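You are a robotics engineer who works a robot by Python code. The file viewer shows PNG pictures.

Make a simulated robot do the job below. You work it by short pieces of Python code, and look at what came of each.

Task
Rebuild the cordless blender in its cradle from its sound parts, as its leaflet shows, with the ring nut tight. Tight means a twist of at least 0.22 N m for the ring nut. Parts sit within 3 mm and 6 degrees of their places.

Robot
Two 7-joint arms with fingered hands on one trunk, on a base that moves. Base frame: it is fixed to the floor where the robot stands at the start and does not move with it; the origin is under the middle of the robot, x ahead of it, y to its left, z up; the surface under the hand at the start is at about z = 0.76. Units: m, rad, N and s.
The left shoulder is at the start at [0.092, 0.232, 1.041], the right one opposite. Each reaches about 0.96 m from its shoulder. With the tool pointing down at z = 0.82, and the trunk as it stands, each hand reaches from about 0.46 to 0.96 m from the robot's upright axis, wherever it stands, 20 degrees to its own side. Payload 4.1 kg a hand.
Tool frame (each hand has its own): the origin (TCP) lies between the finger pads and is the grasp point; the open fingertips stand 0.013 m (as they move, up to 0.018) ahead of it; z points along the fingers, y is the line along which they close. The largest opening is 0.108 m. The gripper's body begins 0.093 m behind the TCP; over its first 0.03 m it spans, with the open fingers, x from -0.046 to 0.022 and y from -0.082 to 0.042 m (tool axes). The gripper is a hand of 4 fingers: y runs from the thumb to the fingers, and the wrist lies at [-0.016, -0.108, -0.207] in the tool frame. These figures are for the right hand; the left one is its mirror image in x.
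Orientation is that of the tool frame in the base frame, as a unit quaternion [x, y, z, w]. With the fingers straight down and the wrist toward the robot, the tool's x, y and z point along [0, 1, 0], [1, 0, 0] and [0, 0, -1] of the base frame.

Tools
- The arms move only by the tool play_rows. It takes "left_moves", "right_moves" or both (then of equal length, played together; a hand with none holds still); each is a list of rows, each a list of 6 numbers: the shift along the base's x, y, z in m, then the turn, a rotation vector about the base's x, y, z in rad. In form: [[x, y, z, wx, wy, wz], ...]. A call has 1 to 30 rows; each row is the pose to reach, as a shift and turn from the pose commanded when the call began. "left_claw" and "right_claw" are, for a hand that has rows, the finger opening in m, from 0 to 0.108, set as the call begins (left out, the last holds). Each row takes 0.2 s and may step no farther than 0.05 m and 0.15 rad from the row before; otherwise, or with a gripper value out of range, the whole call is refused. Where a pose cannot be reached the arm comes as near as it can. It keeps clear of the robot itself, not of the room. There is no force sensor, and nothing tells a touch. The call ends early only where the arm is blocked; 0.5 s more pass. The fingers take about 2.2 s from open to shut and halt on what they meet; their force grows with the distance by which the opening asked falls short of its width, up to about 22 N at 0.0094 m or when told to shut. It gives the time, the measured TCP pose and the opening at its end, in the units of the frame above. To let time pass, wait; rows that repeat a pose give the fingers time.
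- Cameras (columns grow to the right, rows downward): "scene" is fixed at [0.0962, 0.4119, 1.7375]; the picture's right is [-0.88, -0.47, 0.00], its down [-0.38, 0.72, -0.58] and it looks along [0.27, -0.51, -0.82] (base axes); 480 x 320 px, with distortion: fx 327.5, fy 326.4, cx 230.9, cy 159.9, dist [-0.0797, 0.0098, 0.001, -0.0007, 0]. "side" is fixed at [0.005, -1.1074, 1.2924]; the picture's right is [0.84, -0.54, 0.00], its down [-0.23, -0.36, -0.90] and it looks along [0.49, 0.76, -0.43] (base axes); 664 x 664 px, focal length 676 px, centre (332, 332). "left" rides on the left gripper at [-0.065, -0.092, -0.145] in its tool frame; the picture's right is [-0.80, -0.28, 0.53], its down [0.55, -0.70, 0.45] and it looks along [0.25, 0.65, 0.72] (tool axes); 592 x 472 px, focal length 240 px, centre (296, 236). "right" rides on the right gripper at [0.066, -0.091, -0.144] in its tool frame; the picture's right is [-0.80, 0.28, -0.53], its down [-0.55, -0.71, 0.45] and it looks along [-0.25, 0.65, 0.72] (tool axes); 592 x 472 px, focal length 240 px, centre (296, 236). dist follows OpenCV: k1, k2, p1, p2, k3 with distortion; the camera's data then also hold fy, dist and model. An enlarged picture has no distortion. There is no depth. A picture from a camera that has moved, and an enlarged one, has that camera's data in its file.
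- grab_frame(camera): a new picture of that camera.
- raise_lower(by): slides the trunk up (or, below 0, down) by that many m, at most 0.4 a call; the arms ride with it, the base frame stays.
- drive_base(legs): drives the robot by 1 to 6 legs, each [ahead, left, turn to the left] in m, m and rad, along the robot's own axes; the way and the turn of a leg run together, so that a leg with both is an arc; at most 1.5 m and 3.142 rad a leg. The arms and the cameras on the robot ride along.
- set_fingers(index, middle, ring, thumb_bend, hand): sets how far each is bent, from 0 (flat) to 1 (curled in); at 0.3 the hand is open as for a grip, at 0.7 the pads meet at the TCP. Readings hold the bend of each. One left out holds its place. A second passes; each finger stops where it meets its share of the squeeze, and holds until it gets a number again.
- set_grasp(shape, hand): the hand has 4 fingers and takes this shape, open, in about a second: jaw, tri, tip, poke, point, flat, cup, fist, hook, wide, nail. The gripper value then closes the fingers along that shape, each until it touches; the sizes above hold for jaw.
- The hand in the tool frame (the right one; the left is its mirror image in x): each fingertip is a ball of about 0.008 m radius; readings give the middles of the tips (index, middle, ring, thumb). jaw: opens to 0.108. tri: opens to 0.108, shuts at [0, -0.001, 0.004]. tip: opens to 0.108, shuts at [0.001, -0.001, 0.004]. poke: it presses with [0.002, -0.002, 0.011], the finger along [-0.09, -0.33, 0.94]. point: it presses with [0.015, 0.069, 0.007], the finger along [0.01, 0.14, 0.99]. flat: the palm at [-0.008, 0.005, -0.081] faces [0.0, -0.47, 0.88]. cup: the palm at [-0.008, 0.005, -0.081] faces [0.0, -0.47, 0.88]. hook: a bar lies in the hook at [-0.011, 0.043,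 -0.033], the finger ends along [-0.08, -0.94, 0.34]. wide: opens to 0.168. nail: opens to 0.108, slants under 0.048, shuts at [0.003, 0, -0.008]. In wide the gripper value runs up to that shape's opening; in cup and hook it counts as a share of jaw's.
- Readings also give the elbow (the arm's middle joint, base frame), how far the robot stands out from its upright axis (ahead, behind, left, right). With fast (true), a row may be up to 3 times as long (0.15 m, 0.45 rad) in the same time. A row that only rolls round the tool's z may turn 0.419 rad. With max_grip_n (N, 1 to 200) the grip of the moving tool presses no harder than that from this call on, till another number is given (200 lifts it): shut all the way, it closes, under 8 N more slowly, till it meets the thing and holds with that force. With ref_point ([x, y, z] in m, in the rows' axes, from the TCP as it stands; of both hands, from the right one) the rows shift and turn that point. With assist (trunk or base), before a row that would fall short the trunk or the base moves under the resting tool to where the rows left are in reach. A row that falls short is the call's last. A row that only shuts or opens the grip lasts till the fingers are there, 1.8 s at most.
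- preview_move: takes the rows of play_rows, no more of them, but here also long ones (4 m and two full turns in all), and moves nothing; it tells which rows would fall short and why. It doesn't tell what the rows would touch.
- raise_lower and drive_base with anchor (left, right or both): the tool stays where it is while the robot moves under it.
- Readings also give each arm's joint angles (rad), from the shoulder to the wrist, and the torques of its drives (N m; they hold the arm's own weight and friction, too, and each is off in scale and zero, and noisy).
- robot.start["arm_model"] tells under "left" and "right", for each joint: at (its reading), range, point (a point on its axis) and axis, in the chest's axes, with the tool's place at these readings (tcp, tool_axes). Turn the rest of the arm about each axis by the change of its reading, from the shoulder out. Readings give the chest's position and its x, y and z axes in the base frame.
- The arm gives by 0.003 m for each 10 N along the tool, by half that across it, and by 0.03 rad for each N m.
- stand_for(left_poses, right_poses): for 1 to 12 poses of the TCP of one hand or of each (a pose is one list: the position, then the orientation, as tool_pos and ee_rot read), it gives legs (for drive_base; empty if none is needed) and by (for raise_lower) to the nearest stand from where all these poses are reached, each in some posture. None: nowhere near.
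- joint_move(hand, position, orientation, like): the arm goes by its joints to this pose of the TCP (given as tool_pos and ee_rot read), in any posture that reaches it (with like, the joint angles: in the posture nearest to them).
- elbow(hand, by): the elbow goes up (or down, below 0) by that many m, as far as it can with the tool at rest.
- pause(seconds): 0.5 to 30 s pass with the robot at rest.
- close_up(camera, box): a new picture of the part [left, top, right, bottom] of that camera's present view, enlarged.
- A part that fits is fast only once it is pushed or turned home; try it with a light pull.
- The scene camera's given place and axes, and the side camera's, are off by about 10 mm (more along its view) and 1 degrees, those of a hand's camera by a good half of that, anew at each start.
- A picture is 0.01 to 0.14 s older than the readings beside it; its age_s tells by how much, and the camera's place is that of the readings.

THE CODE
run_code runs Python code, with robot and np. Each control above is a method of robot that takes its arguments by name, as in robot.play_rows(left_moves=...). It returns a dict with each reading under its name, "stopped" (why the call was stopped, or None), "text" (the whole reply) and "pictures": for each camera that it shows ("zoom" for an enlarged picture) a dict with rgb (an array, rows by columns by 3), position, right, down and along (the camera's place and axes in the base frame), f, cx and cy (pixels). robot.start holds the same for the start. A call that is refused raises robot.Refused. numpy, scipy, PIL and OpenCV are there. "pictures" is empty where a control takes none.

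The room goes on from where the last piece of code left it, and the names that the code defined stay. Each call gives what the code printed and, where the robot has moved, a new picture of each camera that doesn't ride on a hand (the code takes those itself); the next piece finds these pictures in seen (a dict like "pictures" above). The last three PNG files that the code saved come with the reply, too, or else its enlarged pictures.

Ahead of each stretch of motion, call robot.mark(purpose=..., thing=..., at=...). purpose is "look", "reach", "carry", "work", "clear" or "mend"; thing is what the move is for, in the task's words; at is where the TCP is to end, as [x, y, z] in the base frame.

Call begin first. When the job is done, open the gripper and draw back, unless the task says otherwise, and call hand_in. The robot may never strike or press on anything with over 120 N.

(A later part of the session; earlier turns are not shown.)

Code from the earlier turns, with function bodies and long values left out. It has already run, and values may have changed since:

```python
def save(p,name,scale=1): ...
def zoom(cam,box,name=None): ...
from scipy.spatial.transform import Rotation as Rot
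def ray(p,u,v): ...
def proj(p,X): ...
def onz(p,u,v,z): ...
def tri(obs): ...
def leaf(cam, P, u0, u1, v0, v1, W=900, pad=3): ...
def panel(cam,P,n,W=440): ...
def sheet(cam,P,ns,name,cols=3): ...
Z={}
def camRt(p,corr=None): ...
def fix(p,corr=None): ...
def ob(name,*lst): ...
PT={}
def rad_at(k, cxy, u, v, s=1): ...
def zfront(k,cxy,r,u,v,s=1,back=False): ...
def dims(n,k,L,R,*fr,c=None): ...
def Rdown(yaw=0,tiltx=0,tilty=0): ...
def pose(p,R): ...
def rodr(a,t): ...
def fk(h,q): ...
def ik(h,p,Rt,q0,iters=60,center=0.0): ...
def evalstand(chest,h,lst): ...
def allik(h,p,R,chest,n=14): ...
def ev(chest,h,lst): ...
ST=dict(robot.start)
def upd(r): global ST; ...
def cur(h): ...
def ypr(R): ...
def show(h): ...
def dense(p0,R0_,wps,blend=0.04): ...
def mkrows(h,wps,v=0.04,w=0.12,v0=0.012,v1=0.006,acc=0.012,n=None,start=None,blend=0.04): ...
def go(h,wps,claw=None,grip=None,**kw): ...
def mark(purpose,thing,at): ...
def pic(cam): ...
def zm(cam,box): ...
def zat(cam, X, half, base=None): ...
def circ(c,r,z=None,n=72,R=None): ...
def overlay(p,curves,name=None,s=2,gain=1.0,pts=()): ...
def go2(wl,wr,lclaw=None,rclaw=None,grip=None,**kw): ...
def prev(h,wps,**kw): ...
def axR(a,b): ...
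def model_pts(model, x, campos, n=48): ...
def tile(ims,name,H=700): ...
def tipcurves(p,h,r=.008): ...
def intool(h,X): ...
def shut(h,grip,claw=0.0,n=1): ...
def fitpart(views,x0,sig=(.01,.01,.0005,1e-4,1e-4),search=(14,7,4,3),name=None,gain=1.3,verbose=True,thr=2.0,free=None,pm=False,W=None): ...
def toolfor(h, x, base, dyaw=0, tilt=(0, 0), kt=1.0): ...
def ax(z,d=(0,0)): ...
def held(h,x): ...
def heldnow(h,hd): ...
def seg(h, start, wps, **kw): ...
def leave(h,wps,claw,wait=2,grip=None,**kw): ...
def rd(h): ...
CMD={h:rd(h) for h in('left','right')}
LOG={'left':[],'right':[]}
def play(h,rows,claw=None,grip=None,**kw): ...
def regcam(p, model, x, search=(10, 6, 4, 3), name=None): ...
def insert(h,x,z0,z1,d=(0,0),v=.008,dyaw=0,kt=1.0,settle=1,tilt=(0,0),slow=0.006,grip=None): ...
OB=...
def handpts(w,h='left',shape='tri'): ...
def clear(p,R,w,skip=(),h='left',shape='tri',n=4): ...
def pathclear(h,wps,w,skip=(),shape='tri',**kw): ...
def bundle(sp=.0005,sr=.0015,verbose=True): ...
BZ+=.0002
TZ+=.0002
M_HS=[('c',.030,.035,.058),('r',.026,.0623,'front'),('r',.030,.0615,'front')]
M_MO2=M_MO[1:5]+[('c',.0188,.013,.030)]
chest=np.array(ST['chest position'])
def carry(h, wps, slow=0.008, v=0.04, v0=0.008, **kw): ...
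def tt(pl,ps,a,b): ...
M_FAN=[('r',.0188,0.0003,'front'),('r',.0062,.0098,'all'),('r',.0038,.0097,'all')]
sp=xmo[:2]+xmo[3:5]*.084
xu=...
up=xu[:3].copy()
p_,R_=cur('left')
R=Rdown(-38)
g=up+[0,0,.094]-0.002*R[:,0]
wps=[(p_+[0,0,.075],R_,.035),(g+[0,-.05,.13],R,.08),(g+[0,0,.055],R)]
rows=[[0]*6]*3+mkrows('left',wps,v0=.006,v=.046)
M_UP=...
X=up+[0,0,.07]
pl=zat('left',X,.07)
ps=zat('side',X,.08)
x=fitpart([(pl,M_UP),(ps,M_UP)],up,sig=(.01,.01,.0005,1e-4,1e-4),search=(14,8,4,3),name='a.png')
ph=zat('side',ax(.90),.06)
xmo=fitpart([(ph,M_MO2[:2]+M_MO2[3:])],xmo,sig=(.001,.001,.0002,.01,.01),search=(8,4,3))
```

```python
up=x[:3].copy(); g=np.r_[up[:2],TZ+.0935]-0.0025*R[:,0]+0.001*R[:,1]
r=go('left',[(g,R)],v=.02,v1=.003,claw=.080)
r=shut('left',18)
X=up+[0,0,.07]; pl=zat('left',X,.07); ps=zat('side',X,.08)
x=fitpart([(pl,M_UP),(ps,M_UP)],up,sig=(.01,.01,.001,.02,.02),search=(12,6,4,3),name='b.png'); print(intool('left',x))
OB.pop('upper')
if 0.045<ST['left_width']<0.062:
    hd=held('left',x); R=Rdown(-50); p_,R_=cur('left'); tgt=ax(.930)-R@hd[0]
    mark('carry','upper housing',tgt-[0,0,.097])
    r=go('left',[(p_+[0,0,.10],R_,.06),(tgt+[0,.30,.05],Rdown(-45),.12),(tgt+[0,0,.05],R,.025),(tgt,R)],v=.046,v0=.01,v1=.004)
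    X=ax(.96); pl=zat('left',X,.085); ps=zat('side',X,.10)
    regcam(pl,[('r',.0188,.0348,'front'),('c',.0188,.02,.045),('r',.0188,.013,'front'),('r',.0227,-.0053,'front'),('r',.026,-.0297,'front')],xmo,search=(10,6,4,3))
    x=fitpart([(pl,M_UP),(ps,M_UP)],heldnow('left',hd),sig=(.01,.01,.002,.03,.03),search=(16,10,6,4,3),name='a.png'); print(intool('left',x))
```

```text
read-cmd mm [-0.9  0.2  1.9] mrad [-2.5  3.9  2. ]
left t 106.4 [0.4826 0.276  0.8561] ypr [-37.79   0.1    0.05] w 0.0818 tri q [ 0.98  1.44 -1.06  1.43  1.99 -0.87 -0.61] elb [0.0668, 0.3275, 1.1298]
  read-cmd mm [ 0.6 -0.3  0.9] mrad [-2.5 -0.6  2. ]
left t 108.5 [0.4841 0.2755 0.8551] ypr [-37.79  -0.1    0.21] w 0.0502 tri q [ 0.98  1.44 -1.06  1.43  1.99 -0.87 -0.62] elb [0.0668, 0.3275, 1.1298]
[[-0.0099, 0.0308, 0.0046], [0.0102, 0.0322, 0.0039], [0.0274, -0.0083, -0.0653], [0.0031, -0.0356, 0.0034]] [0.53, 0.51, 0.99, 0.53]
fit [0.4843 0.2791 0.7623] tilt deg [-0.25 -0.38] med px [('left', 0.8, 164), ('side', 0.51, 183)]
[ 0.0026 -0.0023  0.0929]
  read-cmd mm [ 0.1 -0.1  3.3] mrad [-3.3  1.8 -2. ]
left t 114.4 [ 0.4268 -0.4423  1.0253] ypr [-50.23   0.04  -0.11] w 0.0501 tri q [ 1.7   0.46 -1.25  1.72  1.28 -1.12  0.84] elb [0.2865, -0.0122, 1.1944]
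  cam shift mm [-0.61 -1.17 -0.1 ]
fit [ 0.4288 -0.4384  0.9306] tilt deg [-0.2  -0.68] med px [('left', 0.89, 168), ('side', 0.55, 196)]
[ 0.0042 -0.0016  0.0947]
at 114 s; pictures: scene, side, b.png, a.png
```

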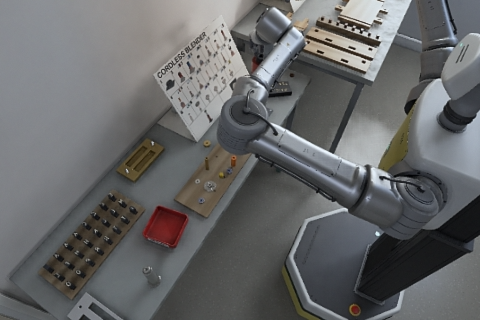

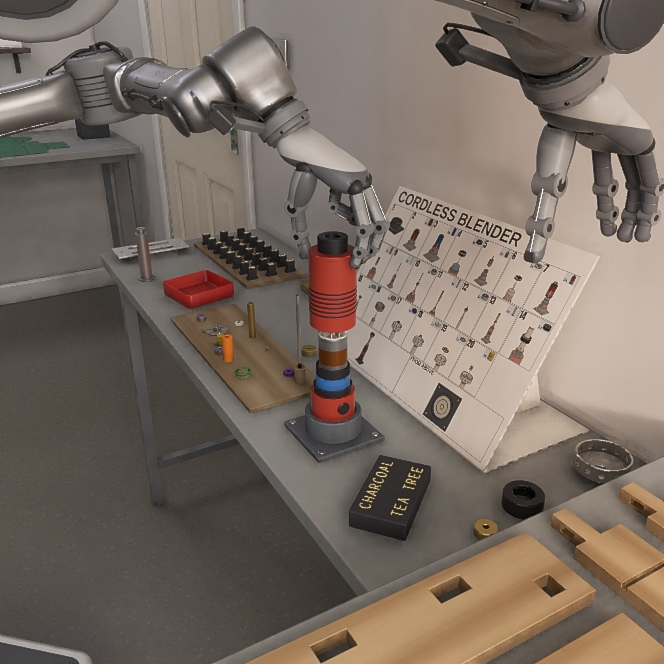

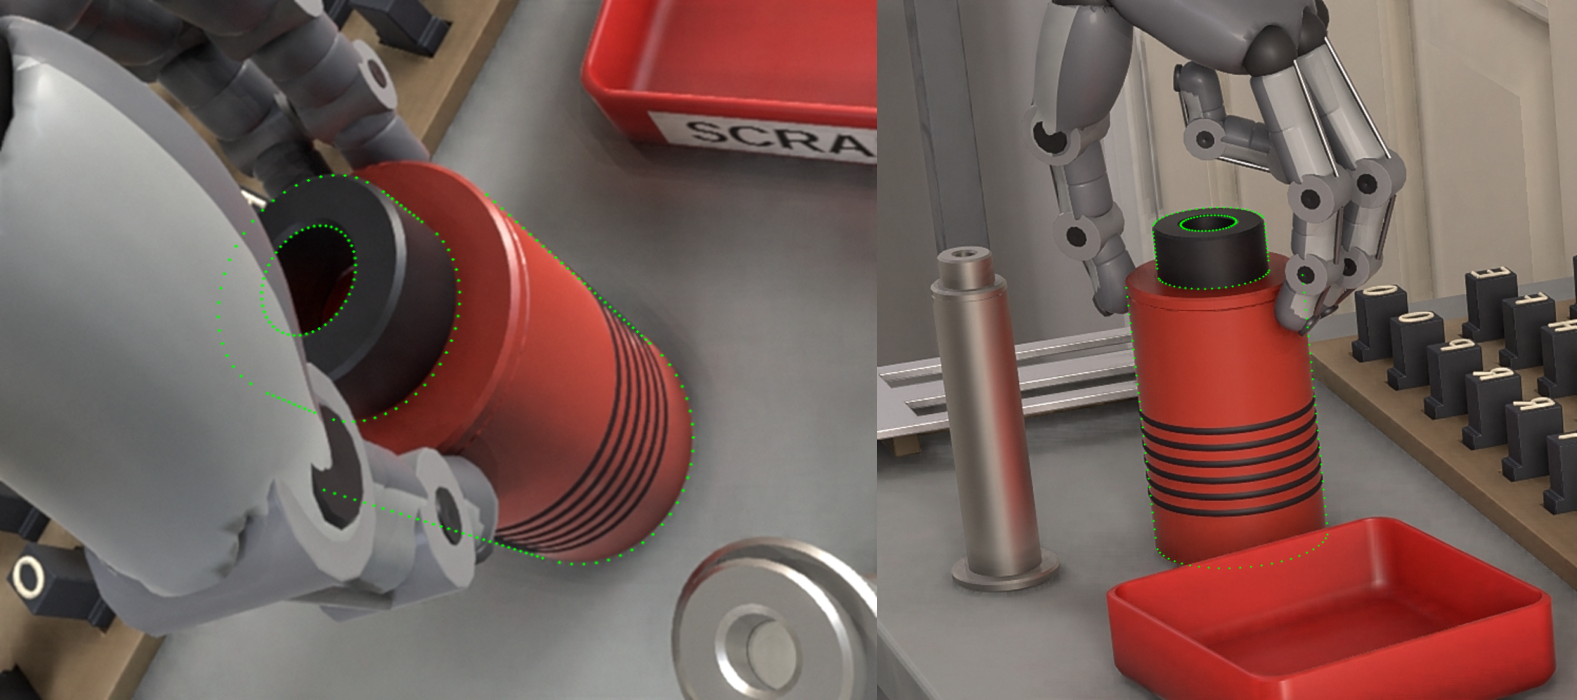

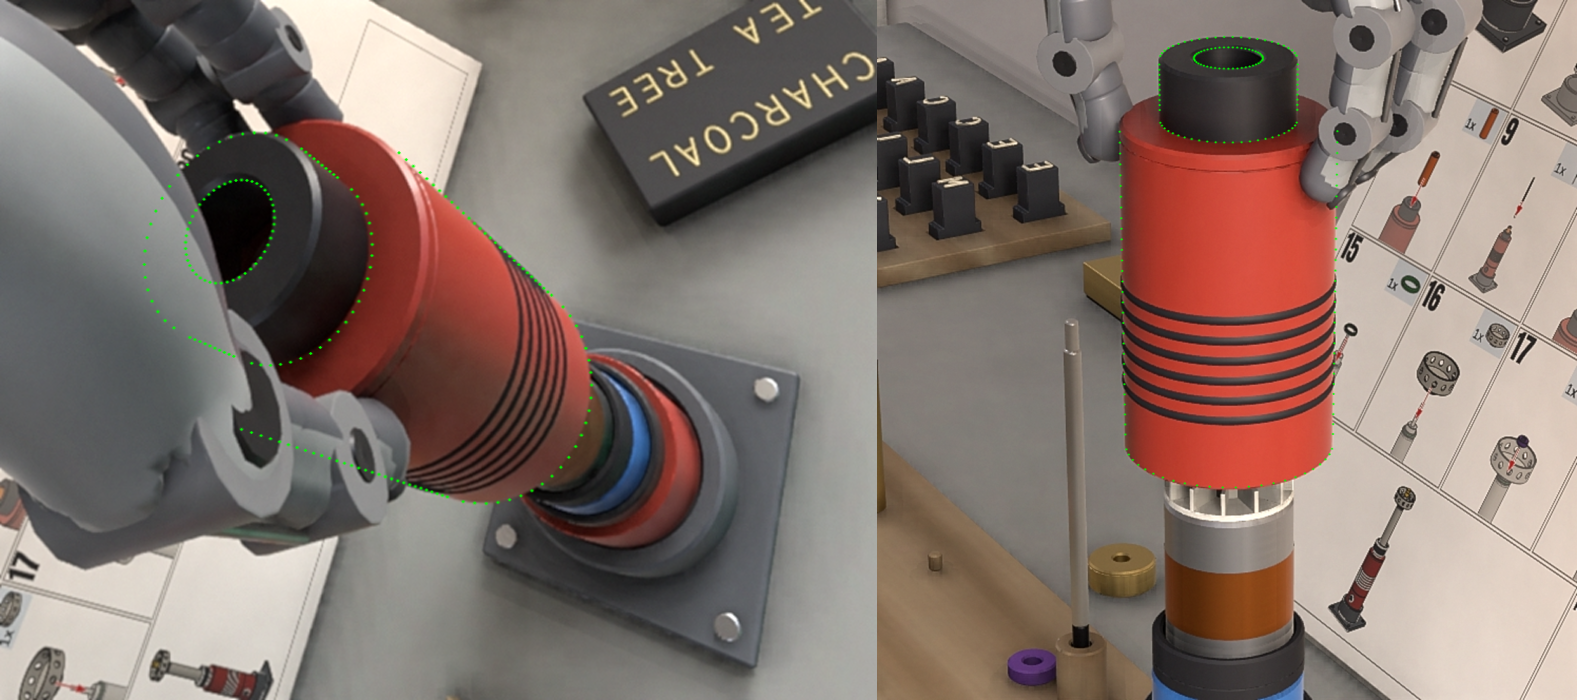

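```python
hd=held('left',x); AX=np.array([0.4282,-0.4386])
w1=toolfor('left',x,ax(.925),kt=.7); w2=toolfor('left',x,ax(.8475),kt=.7)
r=carry('left',[w1,w2],v=.014,v0=.003,slow=.006)
X=ax(.88); pl=zat('left',X,.085); ps=zat('side',X,.09)
M_CRS=[('c',.039,.005,.027),('r',.039,0,'front'),('r',.0375,.03,(-110,110))]
regcam(pl,M_CRS+M_HS[:1]+M_HS[2:],np.r_[AX,.7702,0,0],search=(10,6,4,3))
xh=fitpart([(pl,M_HS),(ps,M_HS)],np.r_[AX,.7702],sig=(.002,.002,.0005,1e-4,1e-4),search=(6,4,3))
x=fitpart([(pl,M_UP),(ps,M_UP)],heldnow('left',hd),sig=(.01,.01,.002,.03,.03),search=(12,6,4,3),name='a.png'); print(intool('left',x))
```

```text
read-cmd mm [-1.   0.7  0.7] mrad [ 6.9  0.1 -0.1]
left t 117.1 [ 0.4253 -0.4409  0.9396] ypr [-50.12   0.15  -0.07] w 0.0501 tri q [ 1.57  0.43 -1.33  1.75  1.1  -1.06  0.9 ] elb [0.2938, -0.0096, 1.1394]
  cam shift mm [ 0.39  1.27 -0.44]
fit [ 0.4284 -0.4379  0.7707] tilt deg [0. 0.] med px [('left', 1.09, 84), ('side', 0.76, 86)]
fit [ 0.4288 -0.4376  0.8459] tilt deg [-0.14 -0.58] med px [('left', 0.65, 166), ('side', 0.52, 197)]
[ 0.0049 -0.      0.0937]
at 117 s; pictures: scene, side, a.png
```

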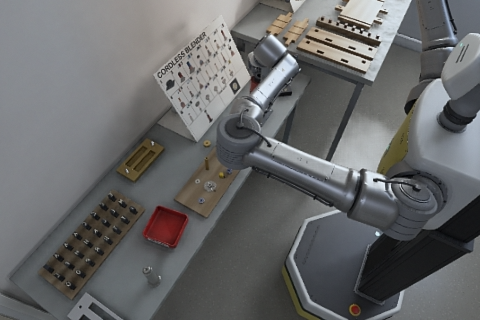

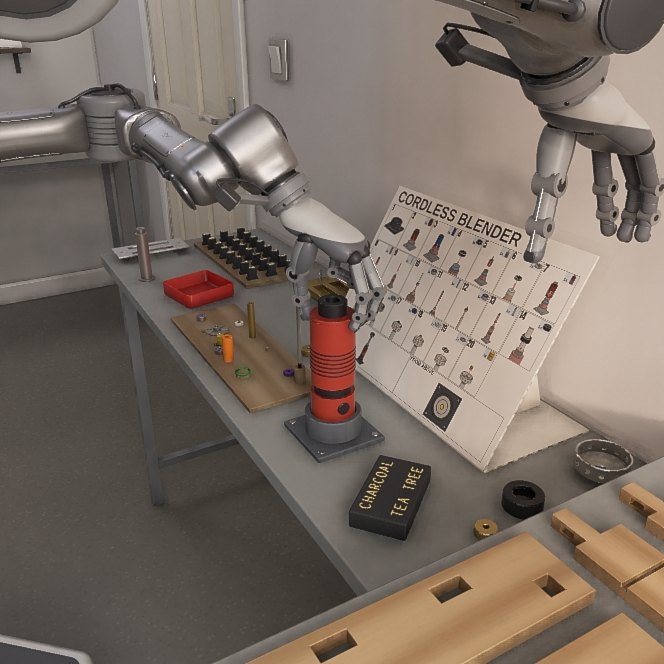

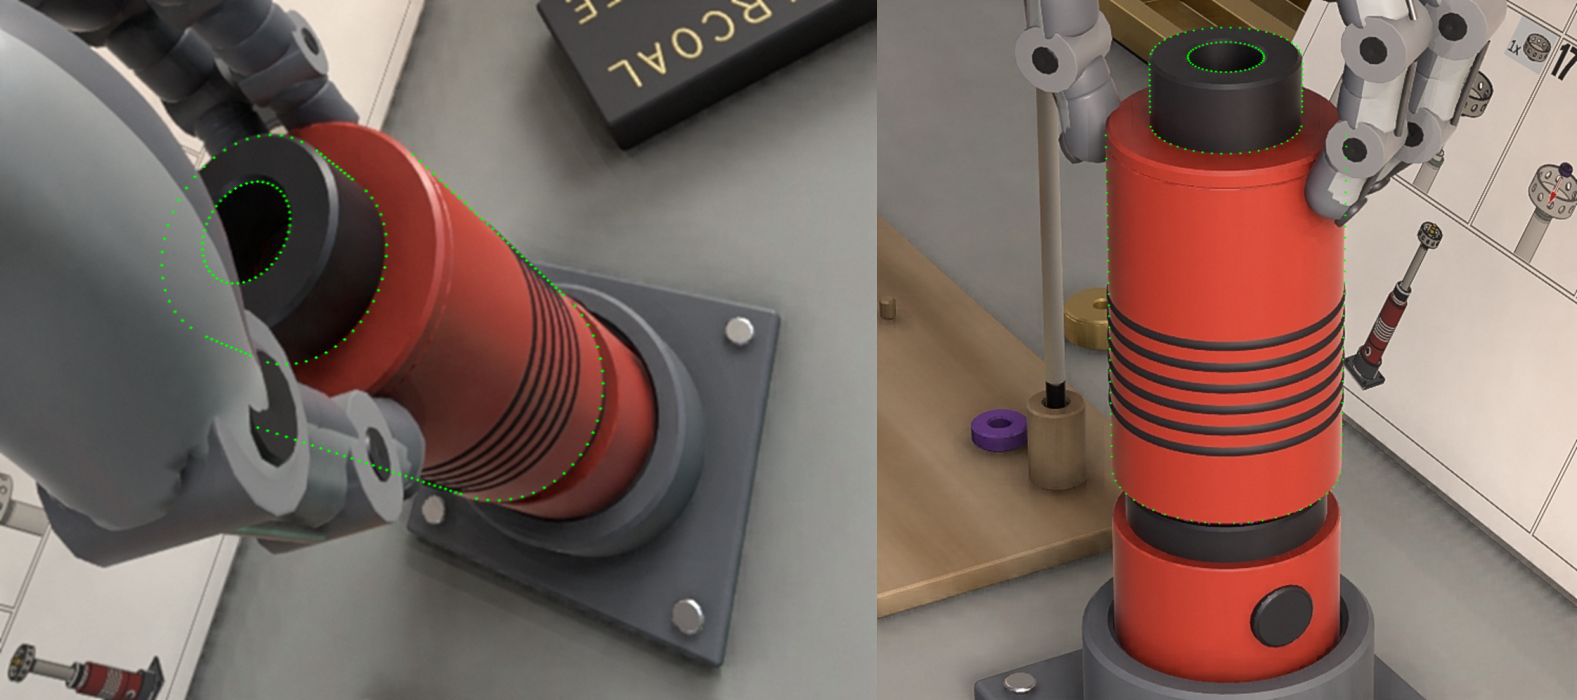

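```python
hd=held('left',x)
r=insert('left',x,.8450,.8305,d=xh[:2]-AX,kt=.5,settle=0,slow=.01)
pl=zat('left',X,.085); ps=zat('side',X,.09)
regcam(pl,M_CRS,np.r_[AX,.7702,0,0],search=(10,6,4,3))
x=fitpart([(pl,M_UP),(ps,M_UP)],ax(.833),sig=(.003,.003,.003,.02,.02),search=(12,6,4,3),name='a.png'); print(intool('left',x))
save(zat('side',ax(.83),.04),'b.png',1.3)
```

```text
read-cmd mm [-1.1  0.7  2.3] mrad [-3.3 -0.2  1.8]
left t 119.4 [ 0.425  -0.4407  0.9258] ypr [-50.01  -0.49  -0.67] w 0.0501 tri q [ 1.54  0.42 -1.34  1.75  1.07 -1.04  0.91] elb [0.2947, -0.0106, 1.1277]
  rows 9 torq [28.38, 9.3, 5.02, 1.35, -0.65, 1.09, -0.31]
  cam shift mm [ 1.23 -0.45  0.01]
fit [ 0.4276 -0.4379  0.8334] tilt deg [-0.23  0.03] med px [('left', 0.8, 163), ('side', 0.5, 197)]
[ 0.0049 -0.0012  0.0924]
at 119 s; pictures: scene, side, a.png, b.png
```

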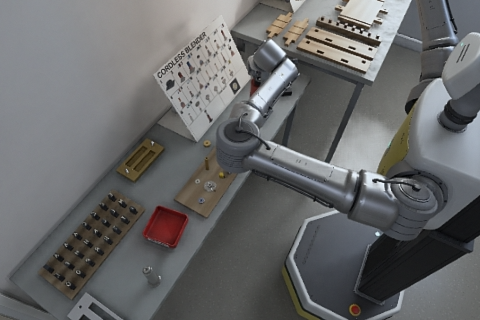

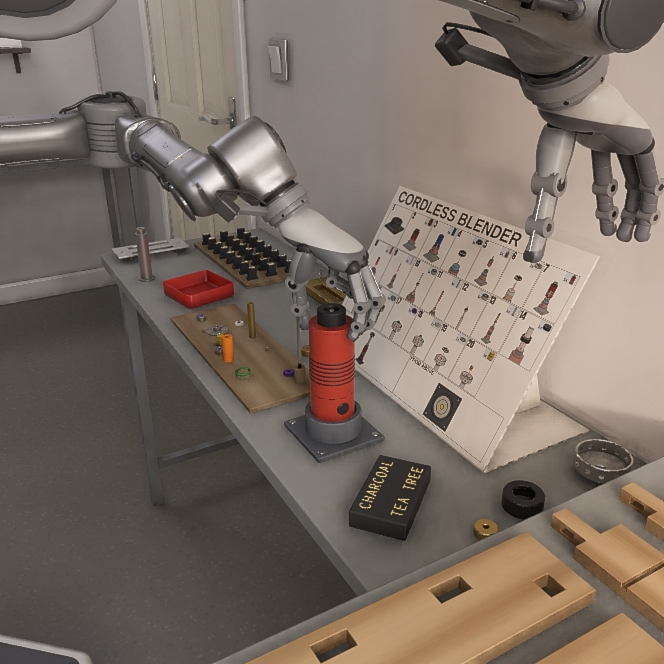

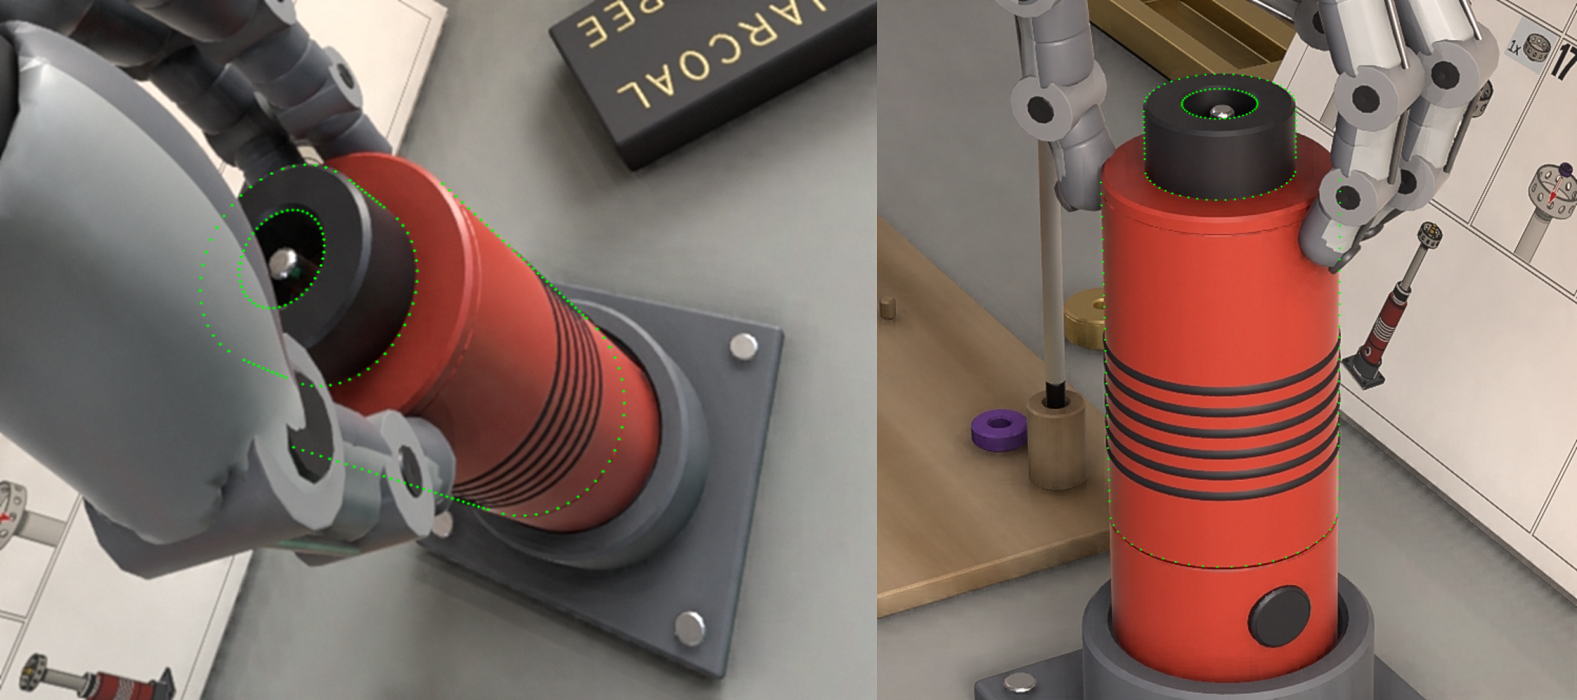

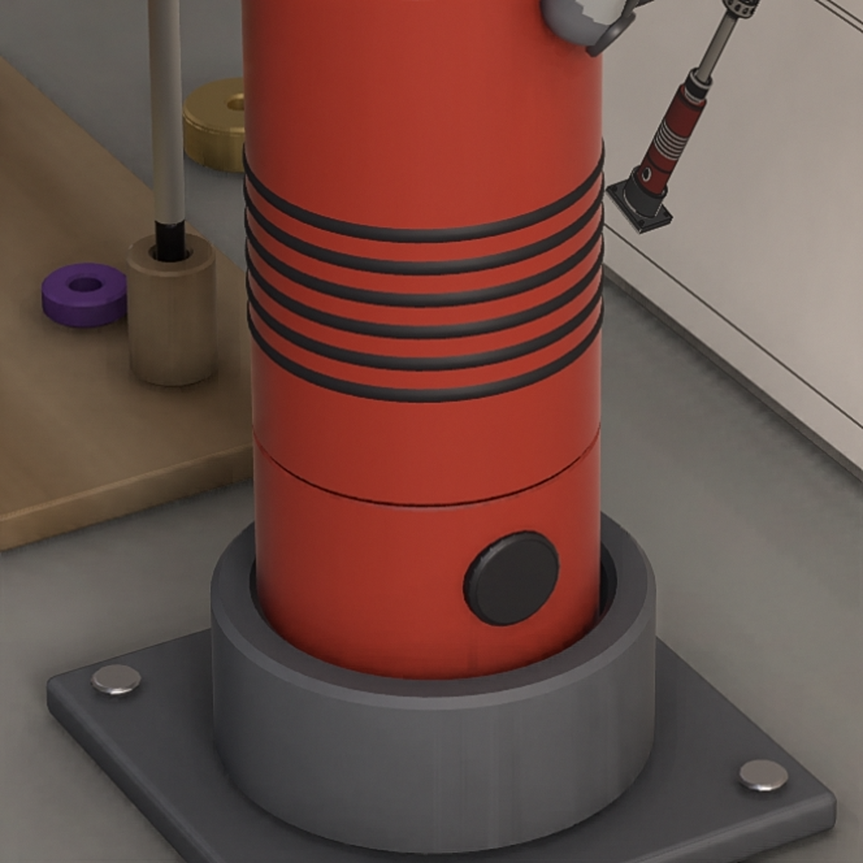

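```python
b0=zat('side',ax(.83),.04)
mark('work','upper housing',cur('left')[0]-[0,0,.001])
r=play('left',[[.0003,0,-.0015,0,0,0],[.0006,0,-.003,0,0,0],[.0006,0,-.004,0,0,0]],grip=22); show('left'); print(r['left_joint torques'])
b1=zat('side',ax(.83),.04)
tile([b0['rgb'][250:480,170:500],b1['rgb'][250:480,170:500]],'a.png',H=550)
ps=zat('side',X,.09); x=fitpart([(ps,M_UP)],x,sig=(.0003,.0003,.003,.005,.005),search=(6,4,3))
```

```text
read-cmd mm [ 0.6 -0.   6.6] mrad [ 0.5  1.1 -0.1]
left t 120.5 [ 0.4273 -0.4414  0.9261] ypr [-50.12  -0.27  -0.59] w 0.0487 tri q [ 1.54  0.42 -1.34  1.74  1.07 -1.04  0.9 ] elb [0.2928, -0.008, 1.1262]
[24.83, 8.77, 3.57, 2.09, -0.31, 0.21, -0.48]
fit [ 0.4278 -0.438   0.8333] tilt deg [ 0.03 -0.09] med px [('side', 0.52, 196)]
at 120 s; pictures: scene, side, a.png
```

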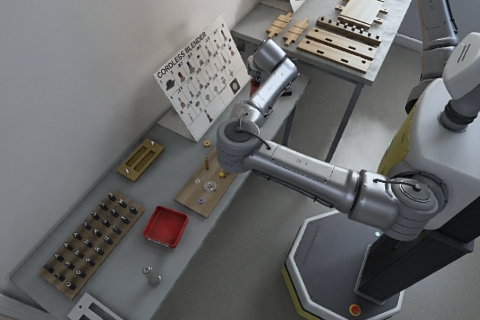

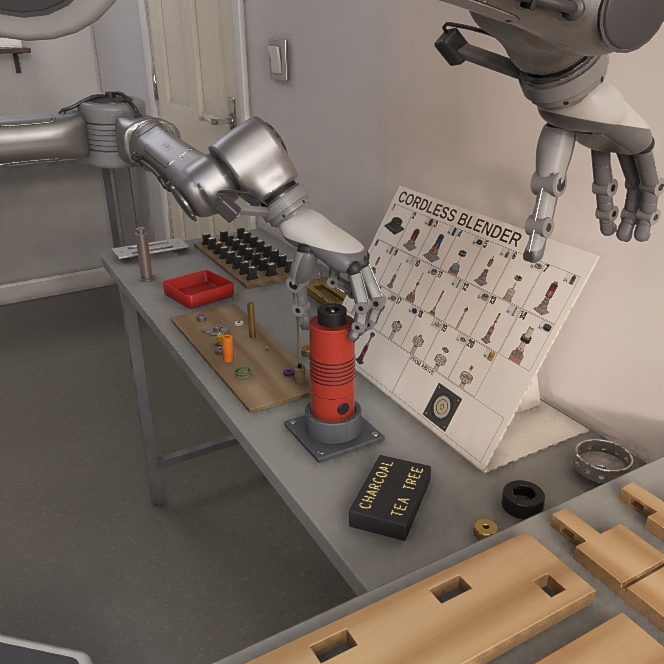

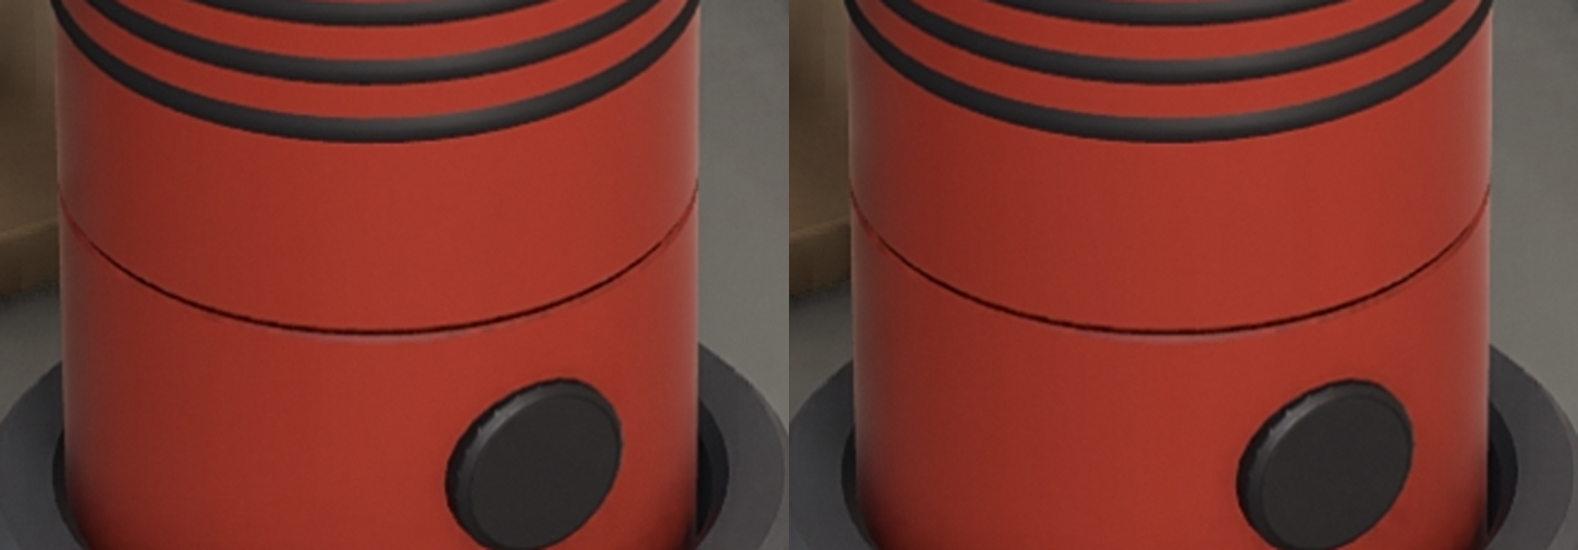

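```python
print(np.round(np.median(LOG['left'],0)*1e3,2))
EOFF={'left':np.array([-.0005,.0002,.0011,-.001,.0025,.0005]),'right':np.zeros(6)}
def cur(h): return CMD[h][0]+EOFF[h][:3],Rot.from_rotvec(EOFF[h][3:]).as_matrix()@CMD[h][1]
def intool(h,X):
    p_,R_=rd(h); a=(np.array(X[:3])-p_)@R_; p_,R_=cur(h); return np.round(np.r_[a,(np.array(X[:3])-p_)@R_]*1e3,1)
OB['stack3']=(AX,.03,.931); OB['neck']=(AX,.019,.949)
cp=np.r_[PT['coup'][:2],BZ]; p_,R_=cur('left'); R=Rdown(-50)
g=cp+[0,0,.0440-.006+.0040]-0.0003*R[:,0]
wps=[(p_+[0,0,.075],R_,.04),(g+[0,-.02,.17],R,.06),(g+[0,0,.025],R)]
if pathclear('left',wps,.07,['coup','stack3','neck'])>8:
    mark('reach','coupling',g)
    rows=[[0,0,.003,0,0,0],[0,0,.005,0,0,0],[0,0,.005,0,0,0]]
    st=(p_+[0,0,.005],R_)
    rows+=seg('left',st,wps,v0=.006,v1=.004)
    r=play('left',rows,claw=.074); show('left')
M_CP=[('c',.0086,.003,.041),('r',.0086,0.0005,'front'),('r',.0083,.0440,'back'),('r',.0039,.0440,'all')]
X=cp+[0,0,.03]; pl=zat('left',X,.04); ps=zat('side',X,.05)
x=fitpart([(pl,M_CP),(ps,M_CP)],cp,sig=(.01,.01,.0005,1e-4,1e-4),search=(14,8,4,3),name='a.png',free=(.0003,.0005),pm=True); print(intool('left',x))
ph=zat('side',ax(.90),.075); xu=fitpart([(ph,M_UP)],ax(.8333),sig=(.001,.001,.0002,.005,.005),search=(8,4,3),name='b.png')
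```

```text
[-0.51  0.25  1.22 -1.48  2.42  1.35]
path clearance (51, 'bearB', array([ 0.39 , -0.173,  0.837]))
  read-cmd mm [0.3 0.3 0.2] mrad [-3.6  3.7  2.8]
left t 124.5 [ 0.3897 -0.1729  0.8352] ypr [-50.   0.  -0.] w 0.0746 tri q [ 1.16  1.03 -1.34  2.21  0.92 -0.89  0.73] elb [0.1883, 0.2323, 1.0746]
fit [ 0.3899 -0.1729  0.7683] tilt deg [ 0. -0.] med px [('left', 0.88, 146), ('side', 0.52, 156)]
[('c', 0.0086, 0.003, 0.041), ('r', 0.0083, 0.0007, 'front'), ('r', 0.0084, 0.0439, 'back'), ('r', 0.0038, 0.0439, 'all')]
[-0.3 -0.4 66.   0.2  0.1 66.9]
fit [ 0.4278 -0.438   0.8333] tilt deg [-0.04  0.04] med px [('side', 0.58, 200)]
at 124 s; pictures: scene, side, a.png, b.png
```

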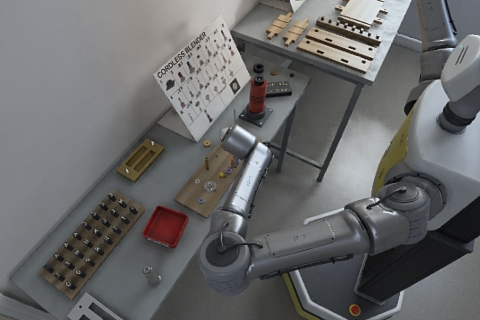

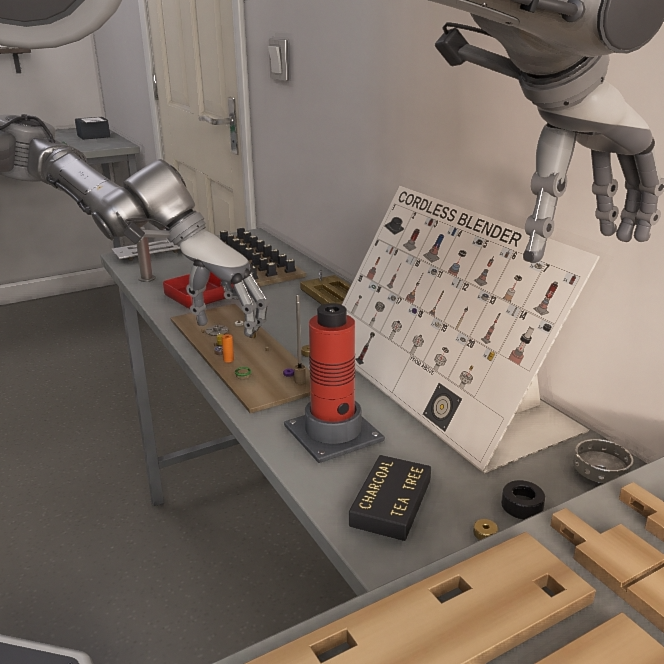

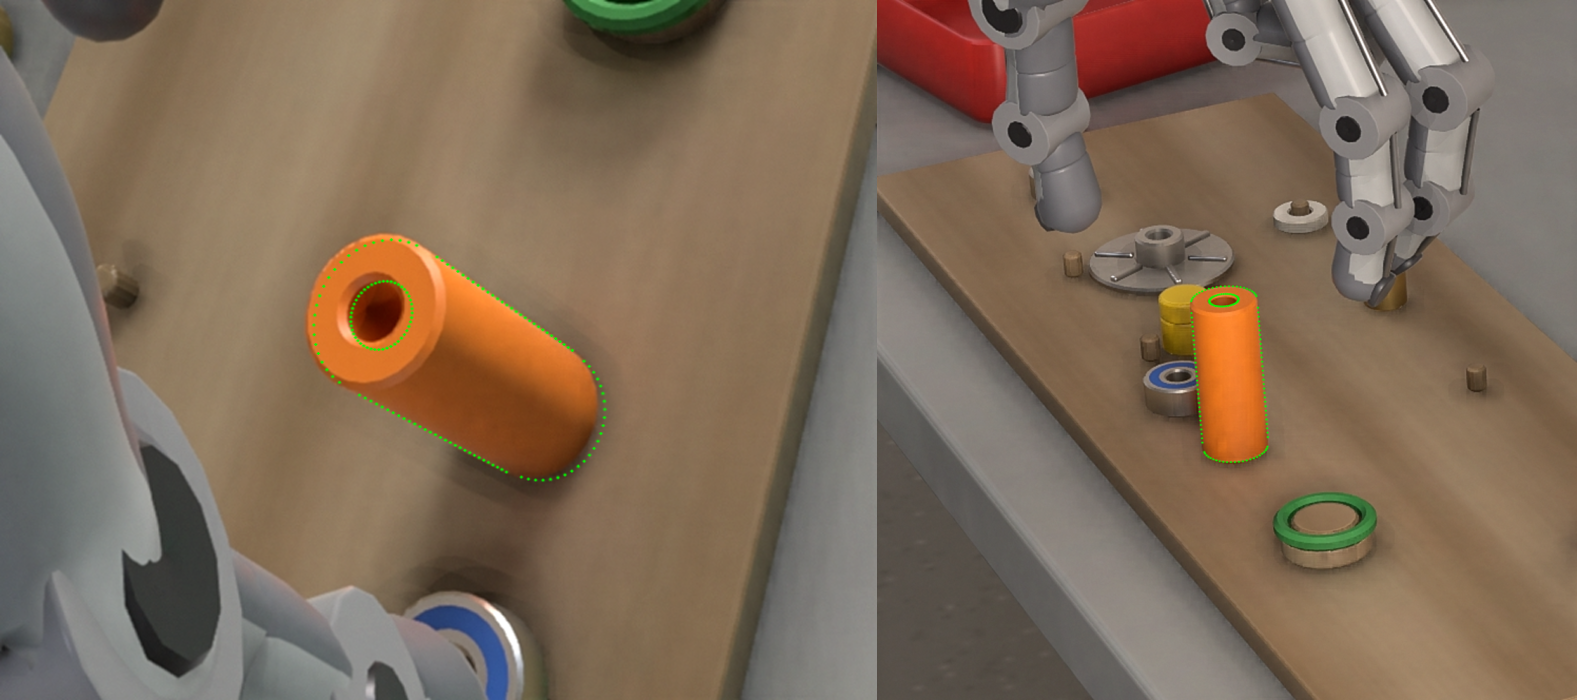

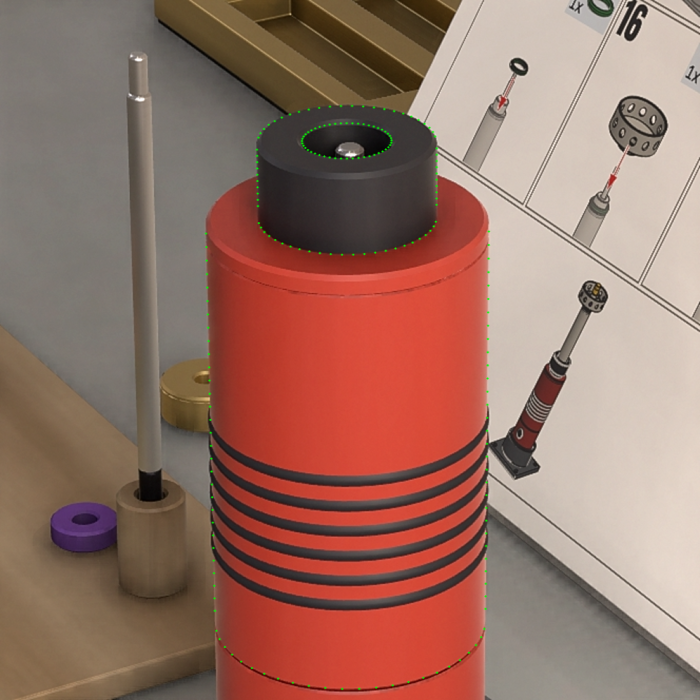

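```python
cp=x[:3].copy(); g=np.r_[cp[:2],BZ+.0415]-0.0000*R[:,0]+0.0006*R[:,1]
r=go('left',[(g,R)],v=.010,v0=.006,v1=.003,claw=.032)
r=shut('left',8)
M_CP=[('c',.0086,.003,.032),('r',.0084,0.0006,'front'),('r',.0083,.0439,'back'),('r',.0038,.0439,'all')]
X=cp+[0,0,.03]; pl=zat('left',X,.04); ps=zat('side',X,.05)
x=fitpart([(pl,M_CP),(ps,M_CP)],cp,sig=(.01,.01,.001,.04,.04),search=(14,8,4,3),name='a.png'); print(intool('left',x))
```

```text
read-cmd mm [-0.5  0.5  0.8] mrad [-1.   2.5  2.8]
left t 126.0 [ 0.3903 -0.1733  0.8097] ypr [-50.   0.   0.] w 0.0313 tri q [ 1.12  1.   -1.35  2.19  0.87 -0.87  0.73] elb [0.1881, 0.2301, 1.0569]
  read-cmd mm [-0.4  0.5  0.9] mrad [-1.   2.5  2.8]
left t 127.5 [ 0.3903 -0.1733  0.8097] ypr [-50.   0.   0.] w 0.0116 tri q [ 1.12  1.   -1.35  2.19  0.87 -0.87  0.73] elb [0.1881, 0.2301, 1.0569]
[[-0.0101, 0.0122, 0.0036], [0.0094, 0.0103, 0.0038], [0.0274, -0.0072, -0.0621], [0.0005, -0.014, 0.0027]] [0.67, 0.68, 0.96, 0.65]
fit [ 0.3893 -0.1726  0.7691] tilt deg [ 1.83 -3.69] med px [('left', 1.05, 139), ('side', 0.87, 141)]
[-0.5 -1.  40.4 -0.3 -1.2 40.6]
at 128 s; pictures: scene, side, a.png
```

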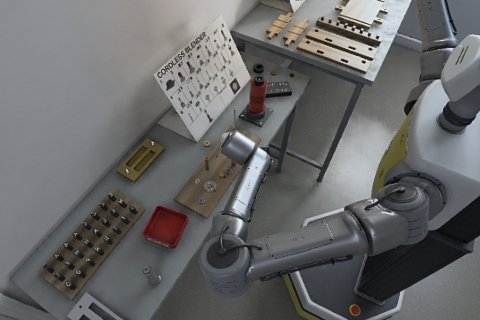

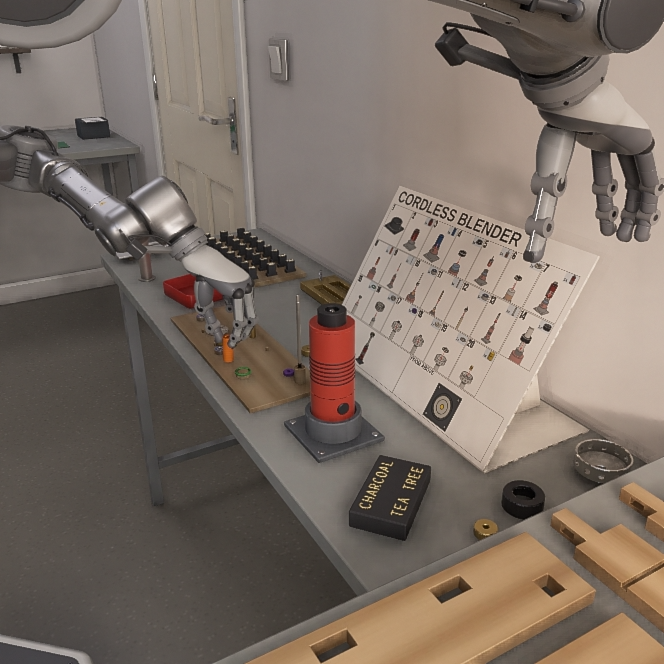

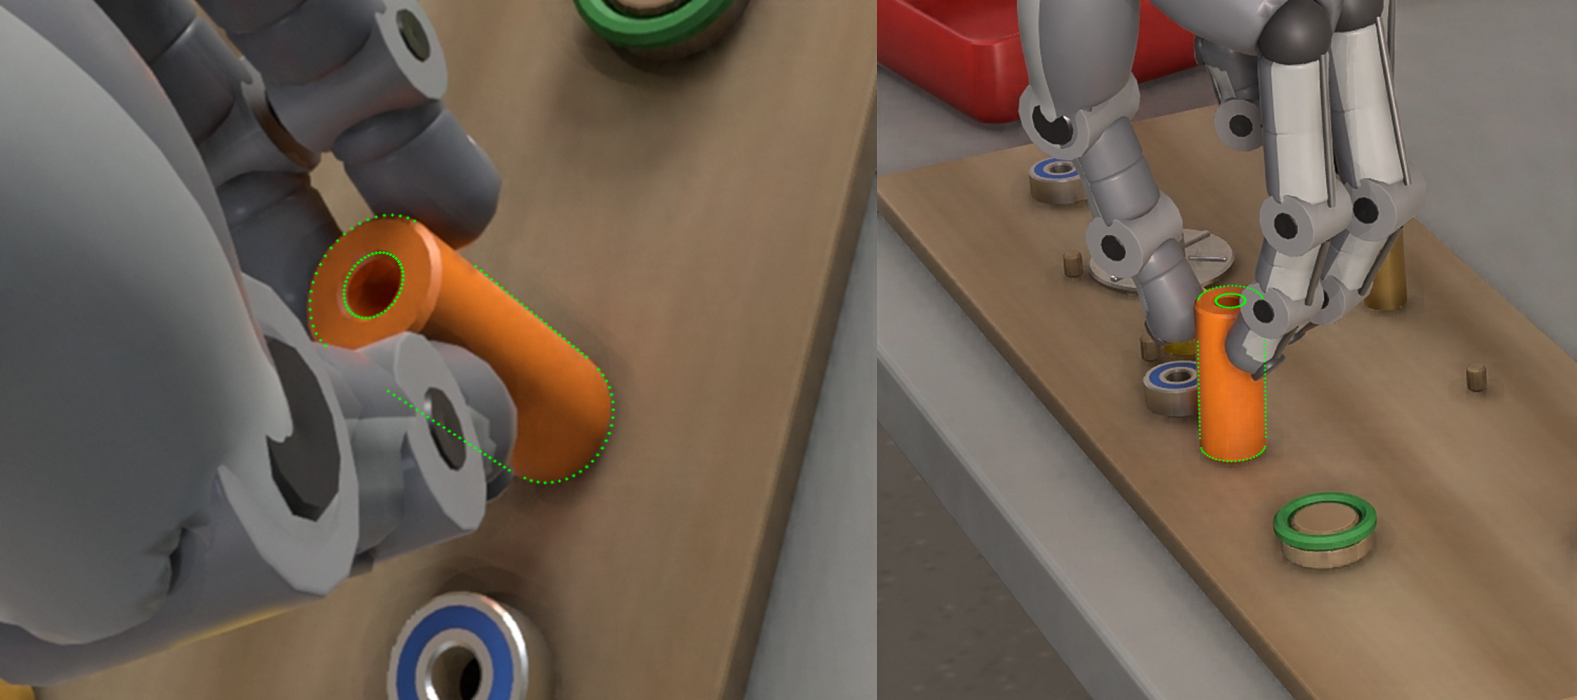

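```python
OB.pop('coup'); hd=held('left',x); p_,R_=cur('left'); AX=np.array([0.4280,-0.4381])
w=toolfor('left',x,ax(.957),kt=.9)
mark('carry','coupling',w[0]-[0,0,.033])
r=carry('left',[(p_+[0,0,.19],R_,.07),(w[0]+[0,0,.035],w[1],.025),w],v=.04,v0=.006)
X=ax(.965); pl=zat('left',X,.05); ps=zat('side',X,.04)
M_NK=[('r',.0187,.1157,'all'),('r',.0189,.0981,'front'),('c',.0189,.101,.114),('r',.030,.0970,'front')]
xu=fitpart([(ps,M_NK)],np.r_[AX,.8333],sig=(.0005,.0005,.0002,1e-4,1e-4),search=(6,4,3))
regcam(pl,[('r',.0187,.1157,(-130,130))]+M_NK[1:],xu,search=(12,8,5,3),name='b.png')
x=fitpart([(pl,M_CP),(ps,M_CP)],heldnow('left',hd),sig=(.01,.01,.002,.05,.05),search=(16,10,6,4,3),name='a.png'); print(intool('left',x))
```

```text
read-cmd mm [-0.3  0.4  0.1] mrad [ 2.6  5.  -1.1]
left t 132.0 [ 0.4278 -0.4365  0.9976] ypr [-49.96  -3.6   -0.88] w 0.0098 tri q [ 1.63  0.48 -1.28  1.79  1.15 -1.05  0.91] elb [0.2903, 0.0054, 1.1708]
fit [ 0.4278 -0.4379  0.8333] tilt deg [-0.  0.] med px [('side', 0.41, 106)]
  cam shift mm [-0.87 -0.5  -0.27]
fit [ 0.4272 -0.4408  0.9559] tilt deg [2.01 3.26] med px [('left', 0.67, 142), ('side', 0.42, 139)]
[-3.   0.6 40.9 -2.7  0.3 41.9]
at 132 s; pictures: scene, side, b.png, a.png
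```

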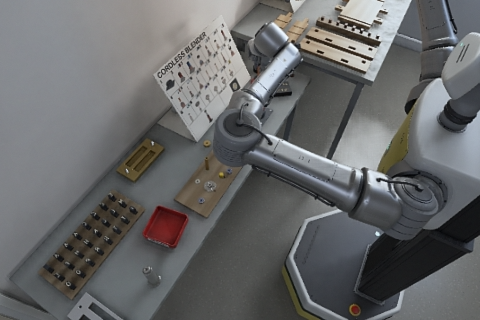

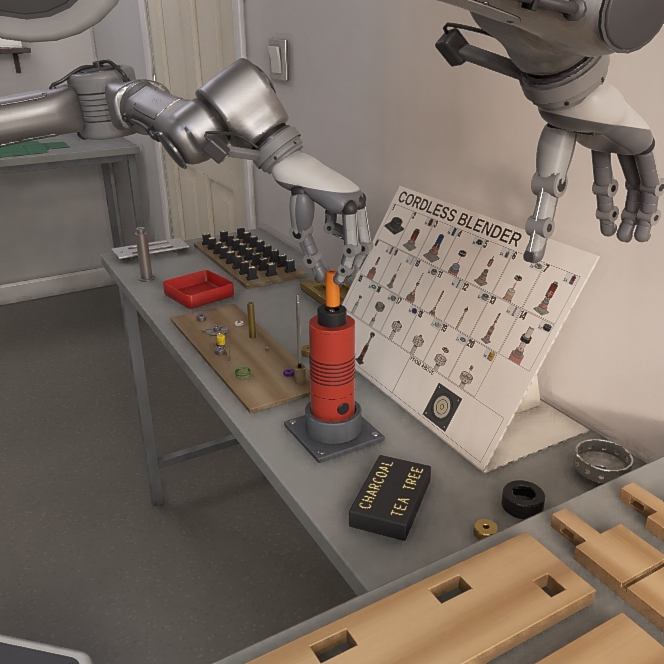

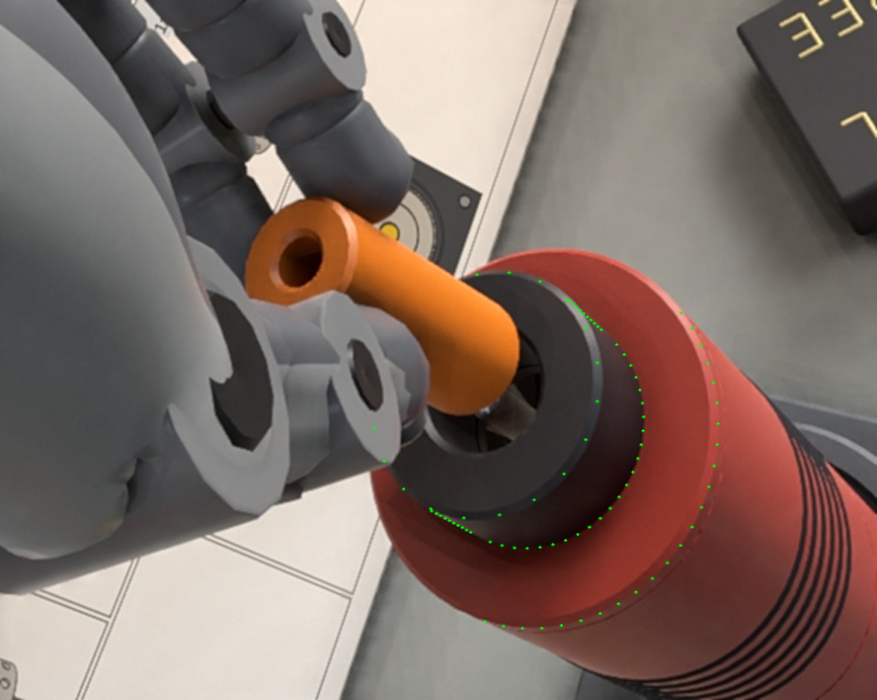

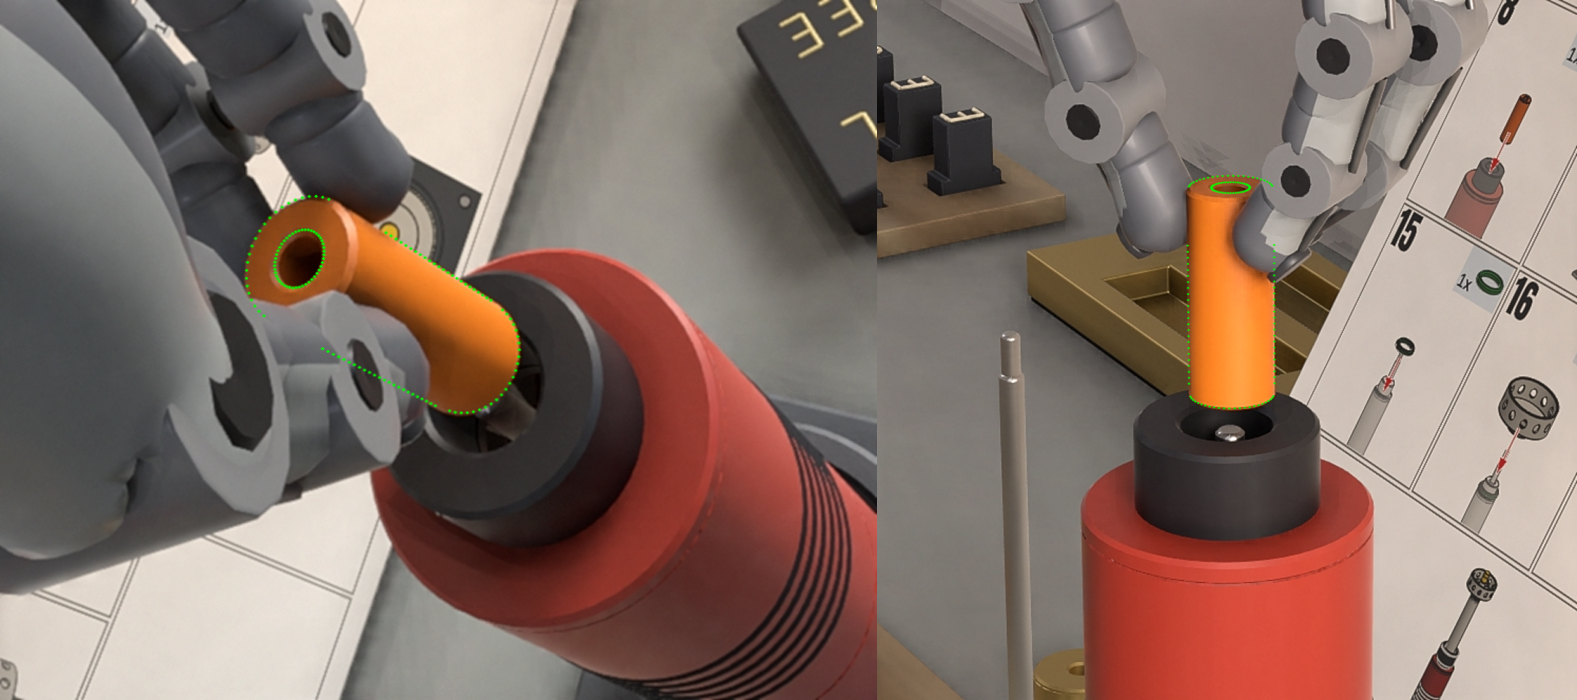

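```python
AX=np.array([0.4283,-0.4381]); hd=held('left',x)
w1=toolfor('left',x,ax(.9555)); w2=toolfor('left',x,ax(.9515))
rows=mkrows('left',[w1],v=.01,w=.04,v0=.005,v1=.004)+seg('left',w1,[w2],v=.002,v0=.002,v1=.002,acc=.002)
r=play('left',rows); show('left')
X=ax(.965); pl=zat('left',X,.05); ps=zat('side',X,.04)
regcam(pl,[('r',.0187,.1157,(-130,130))]+M_NK[1:],xu,search=(12,8,5,3))
x=fitpart([(pl,M_CP),(ps,M_CP)],heldnow('left',hd),sig=(.01,.01,.002,.05,.05),search=(12,8,4,3),name='a.png'); print(intool('left',x))
```

```text
read-cmd mm [-0.2 -0.7  1.1] mrad [1.7 3.  0.9]
left t 133.7 [ 0.4275 -0.4361  0.9934] ypr [-50.16  -2.39   2.76] w 0.0103 tri q [ 1.65  0.47 -1.31  1.78  1.13 -1.09  0.91] elb [0.2903, -0.0043, 1.1766]
  cam shift mm [-0.67 -0.   -0.35]
fit [ 0.4282 -0.4379  0.952 ] tilt deg [ 0.12 -0.32] med px [('left', 0.69, 140), ('side', 0.55, 138)]
[-2.3 -0.7 41.4 -2.5  0.  41.4]
at 134 s; pictures: scene, side, a.png
```

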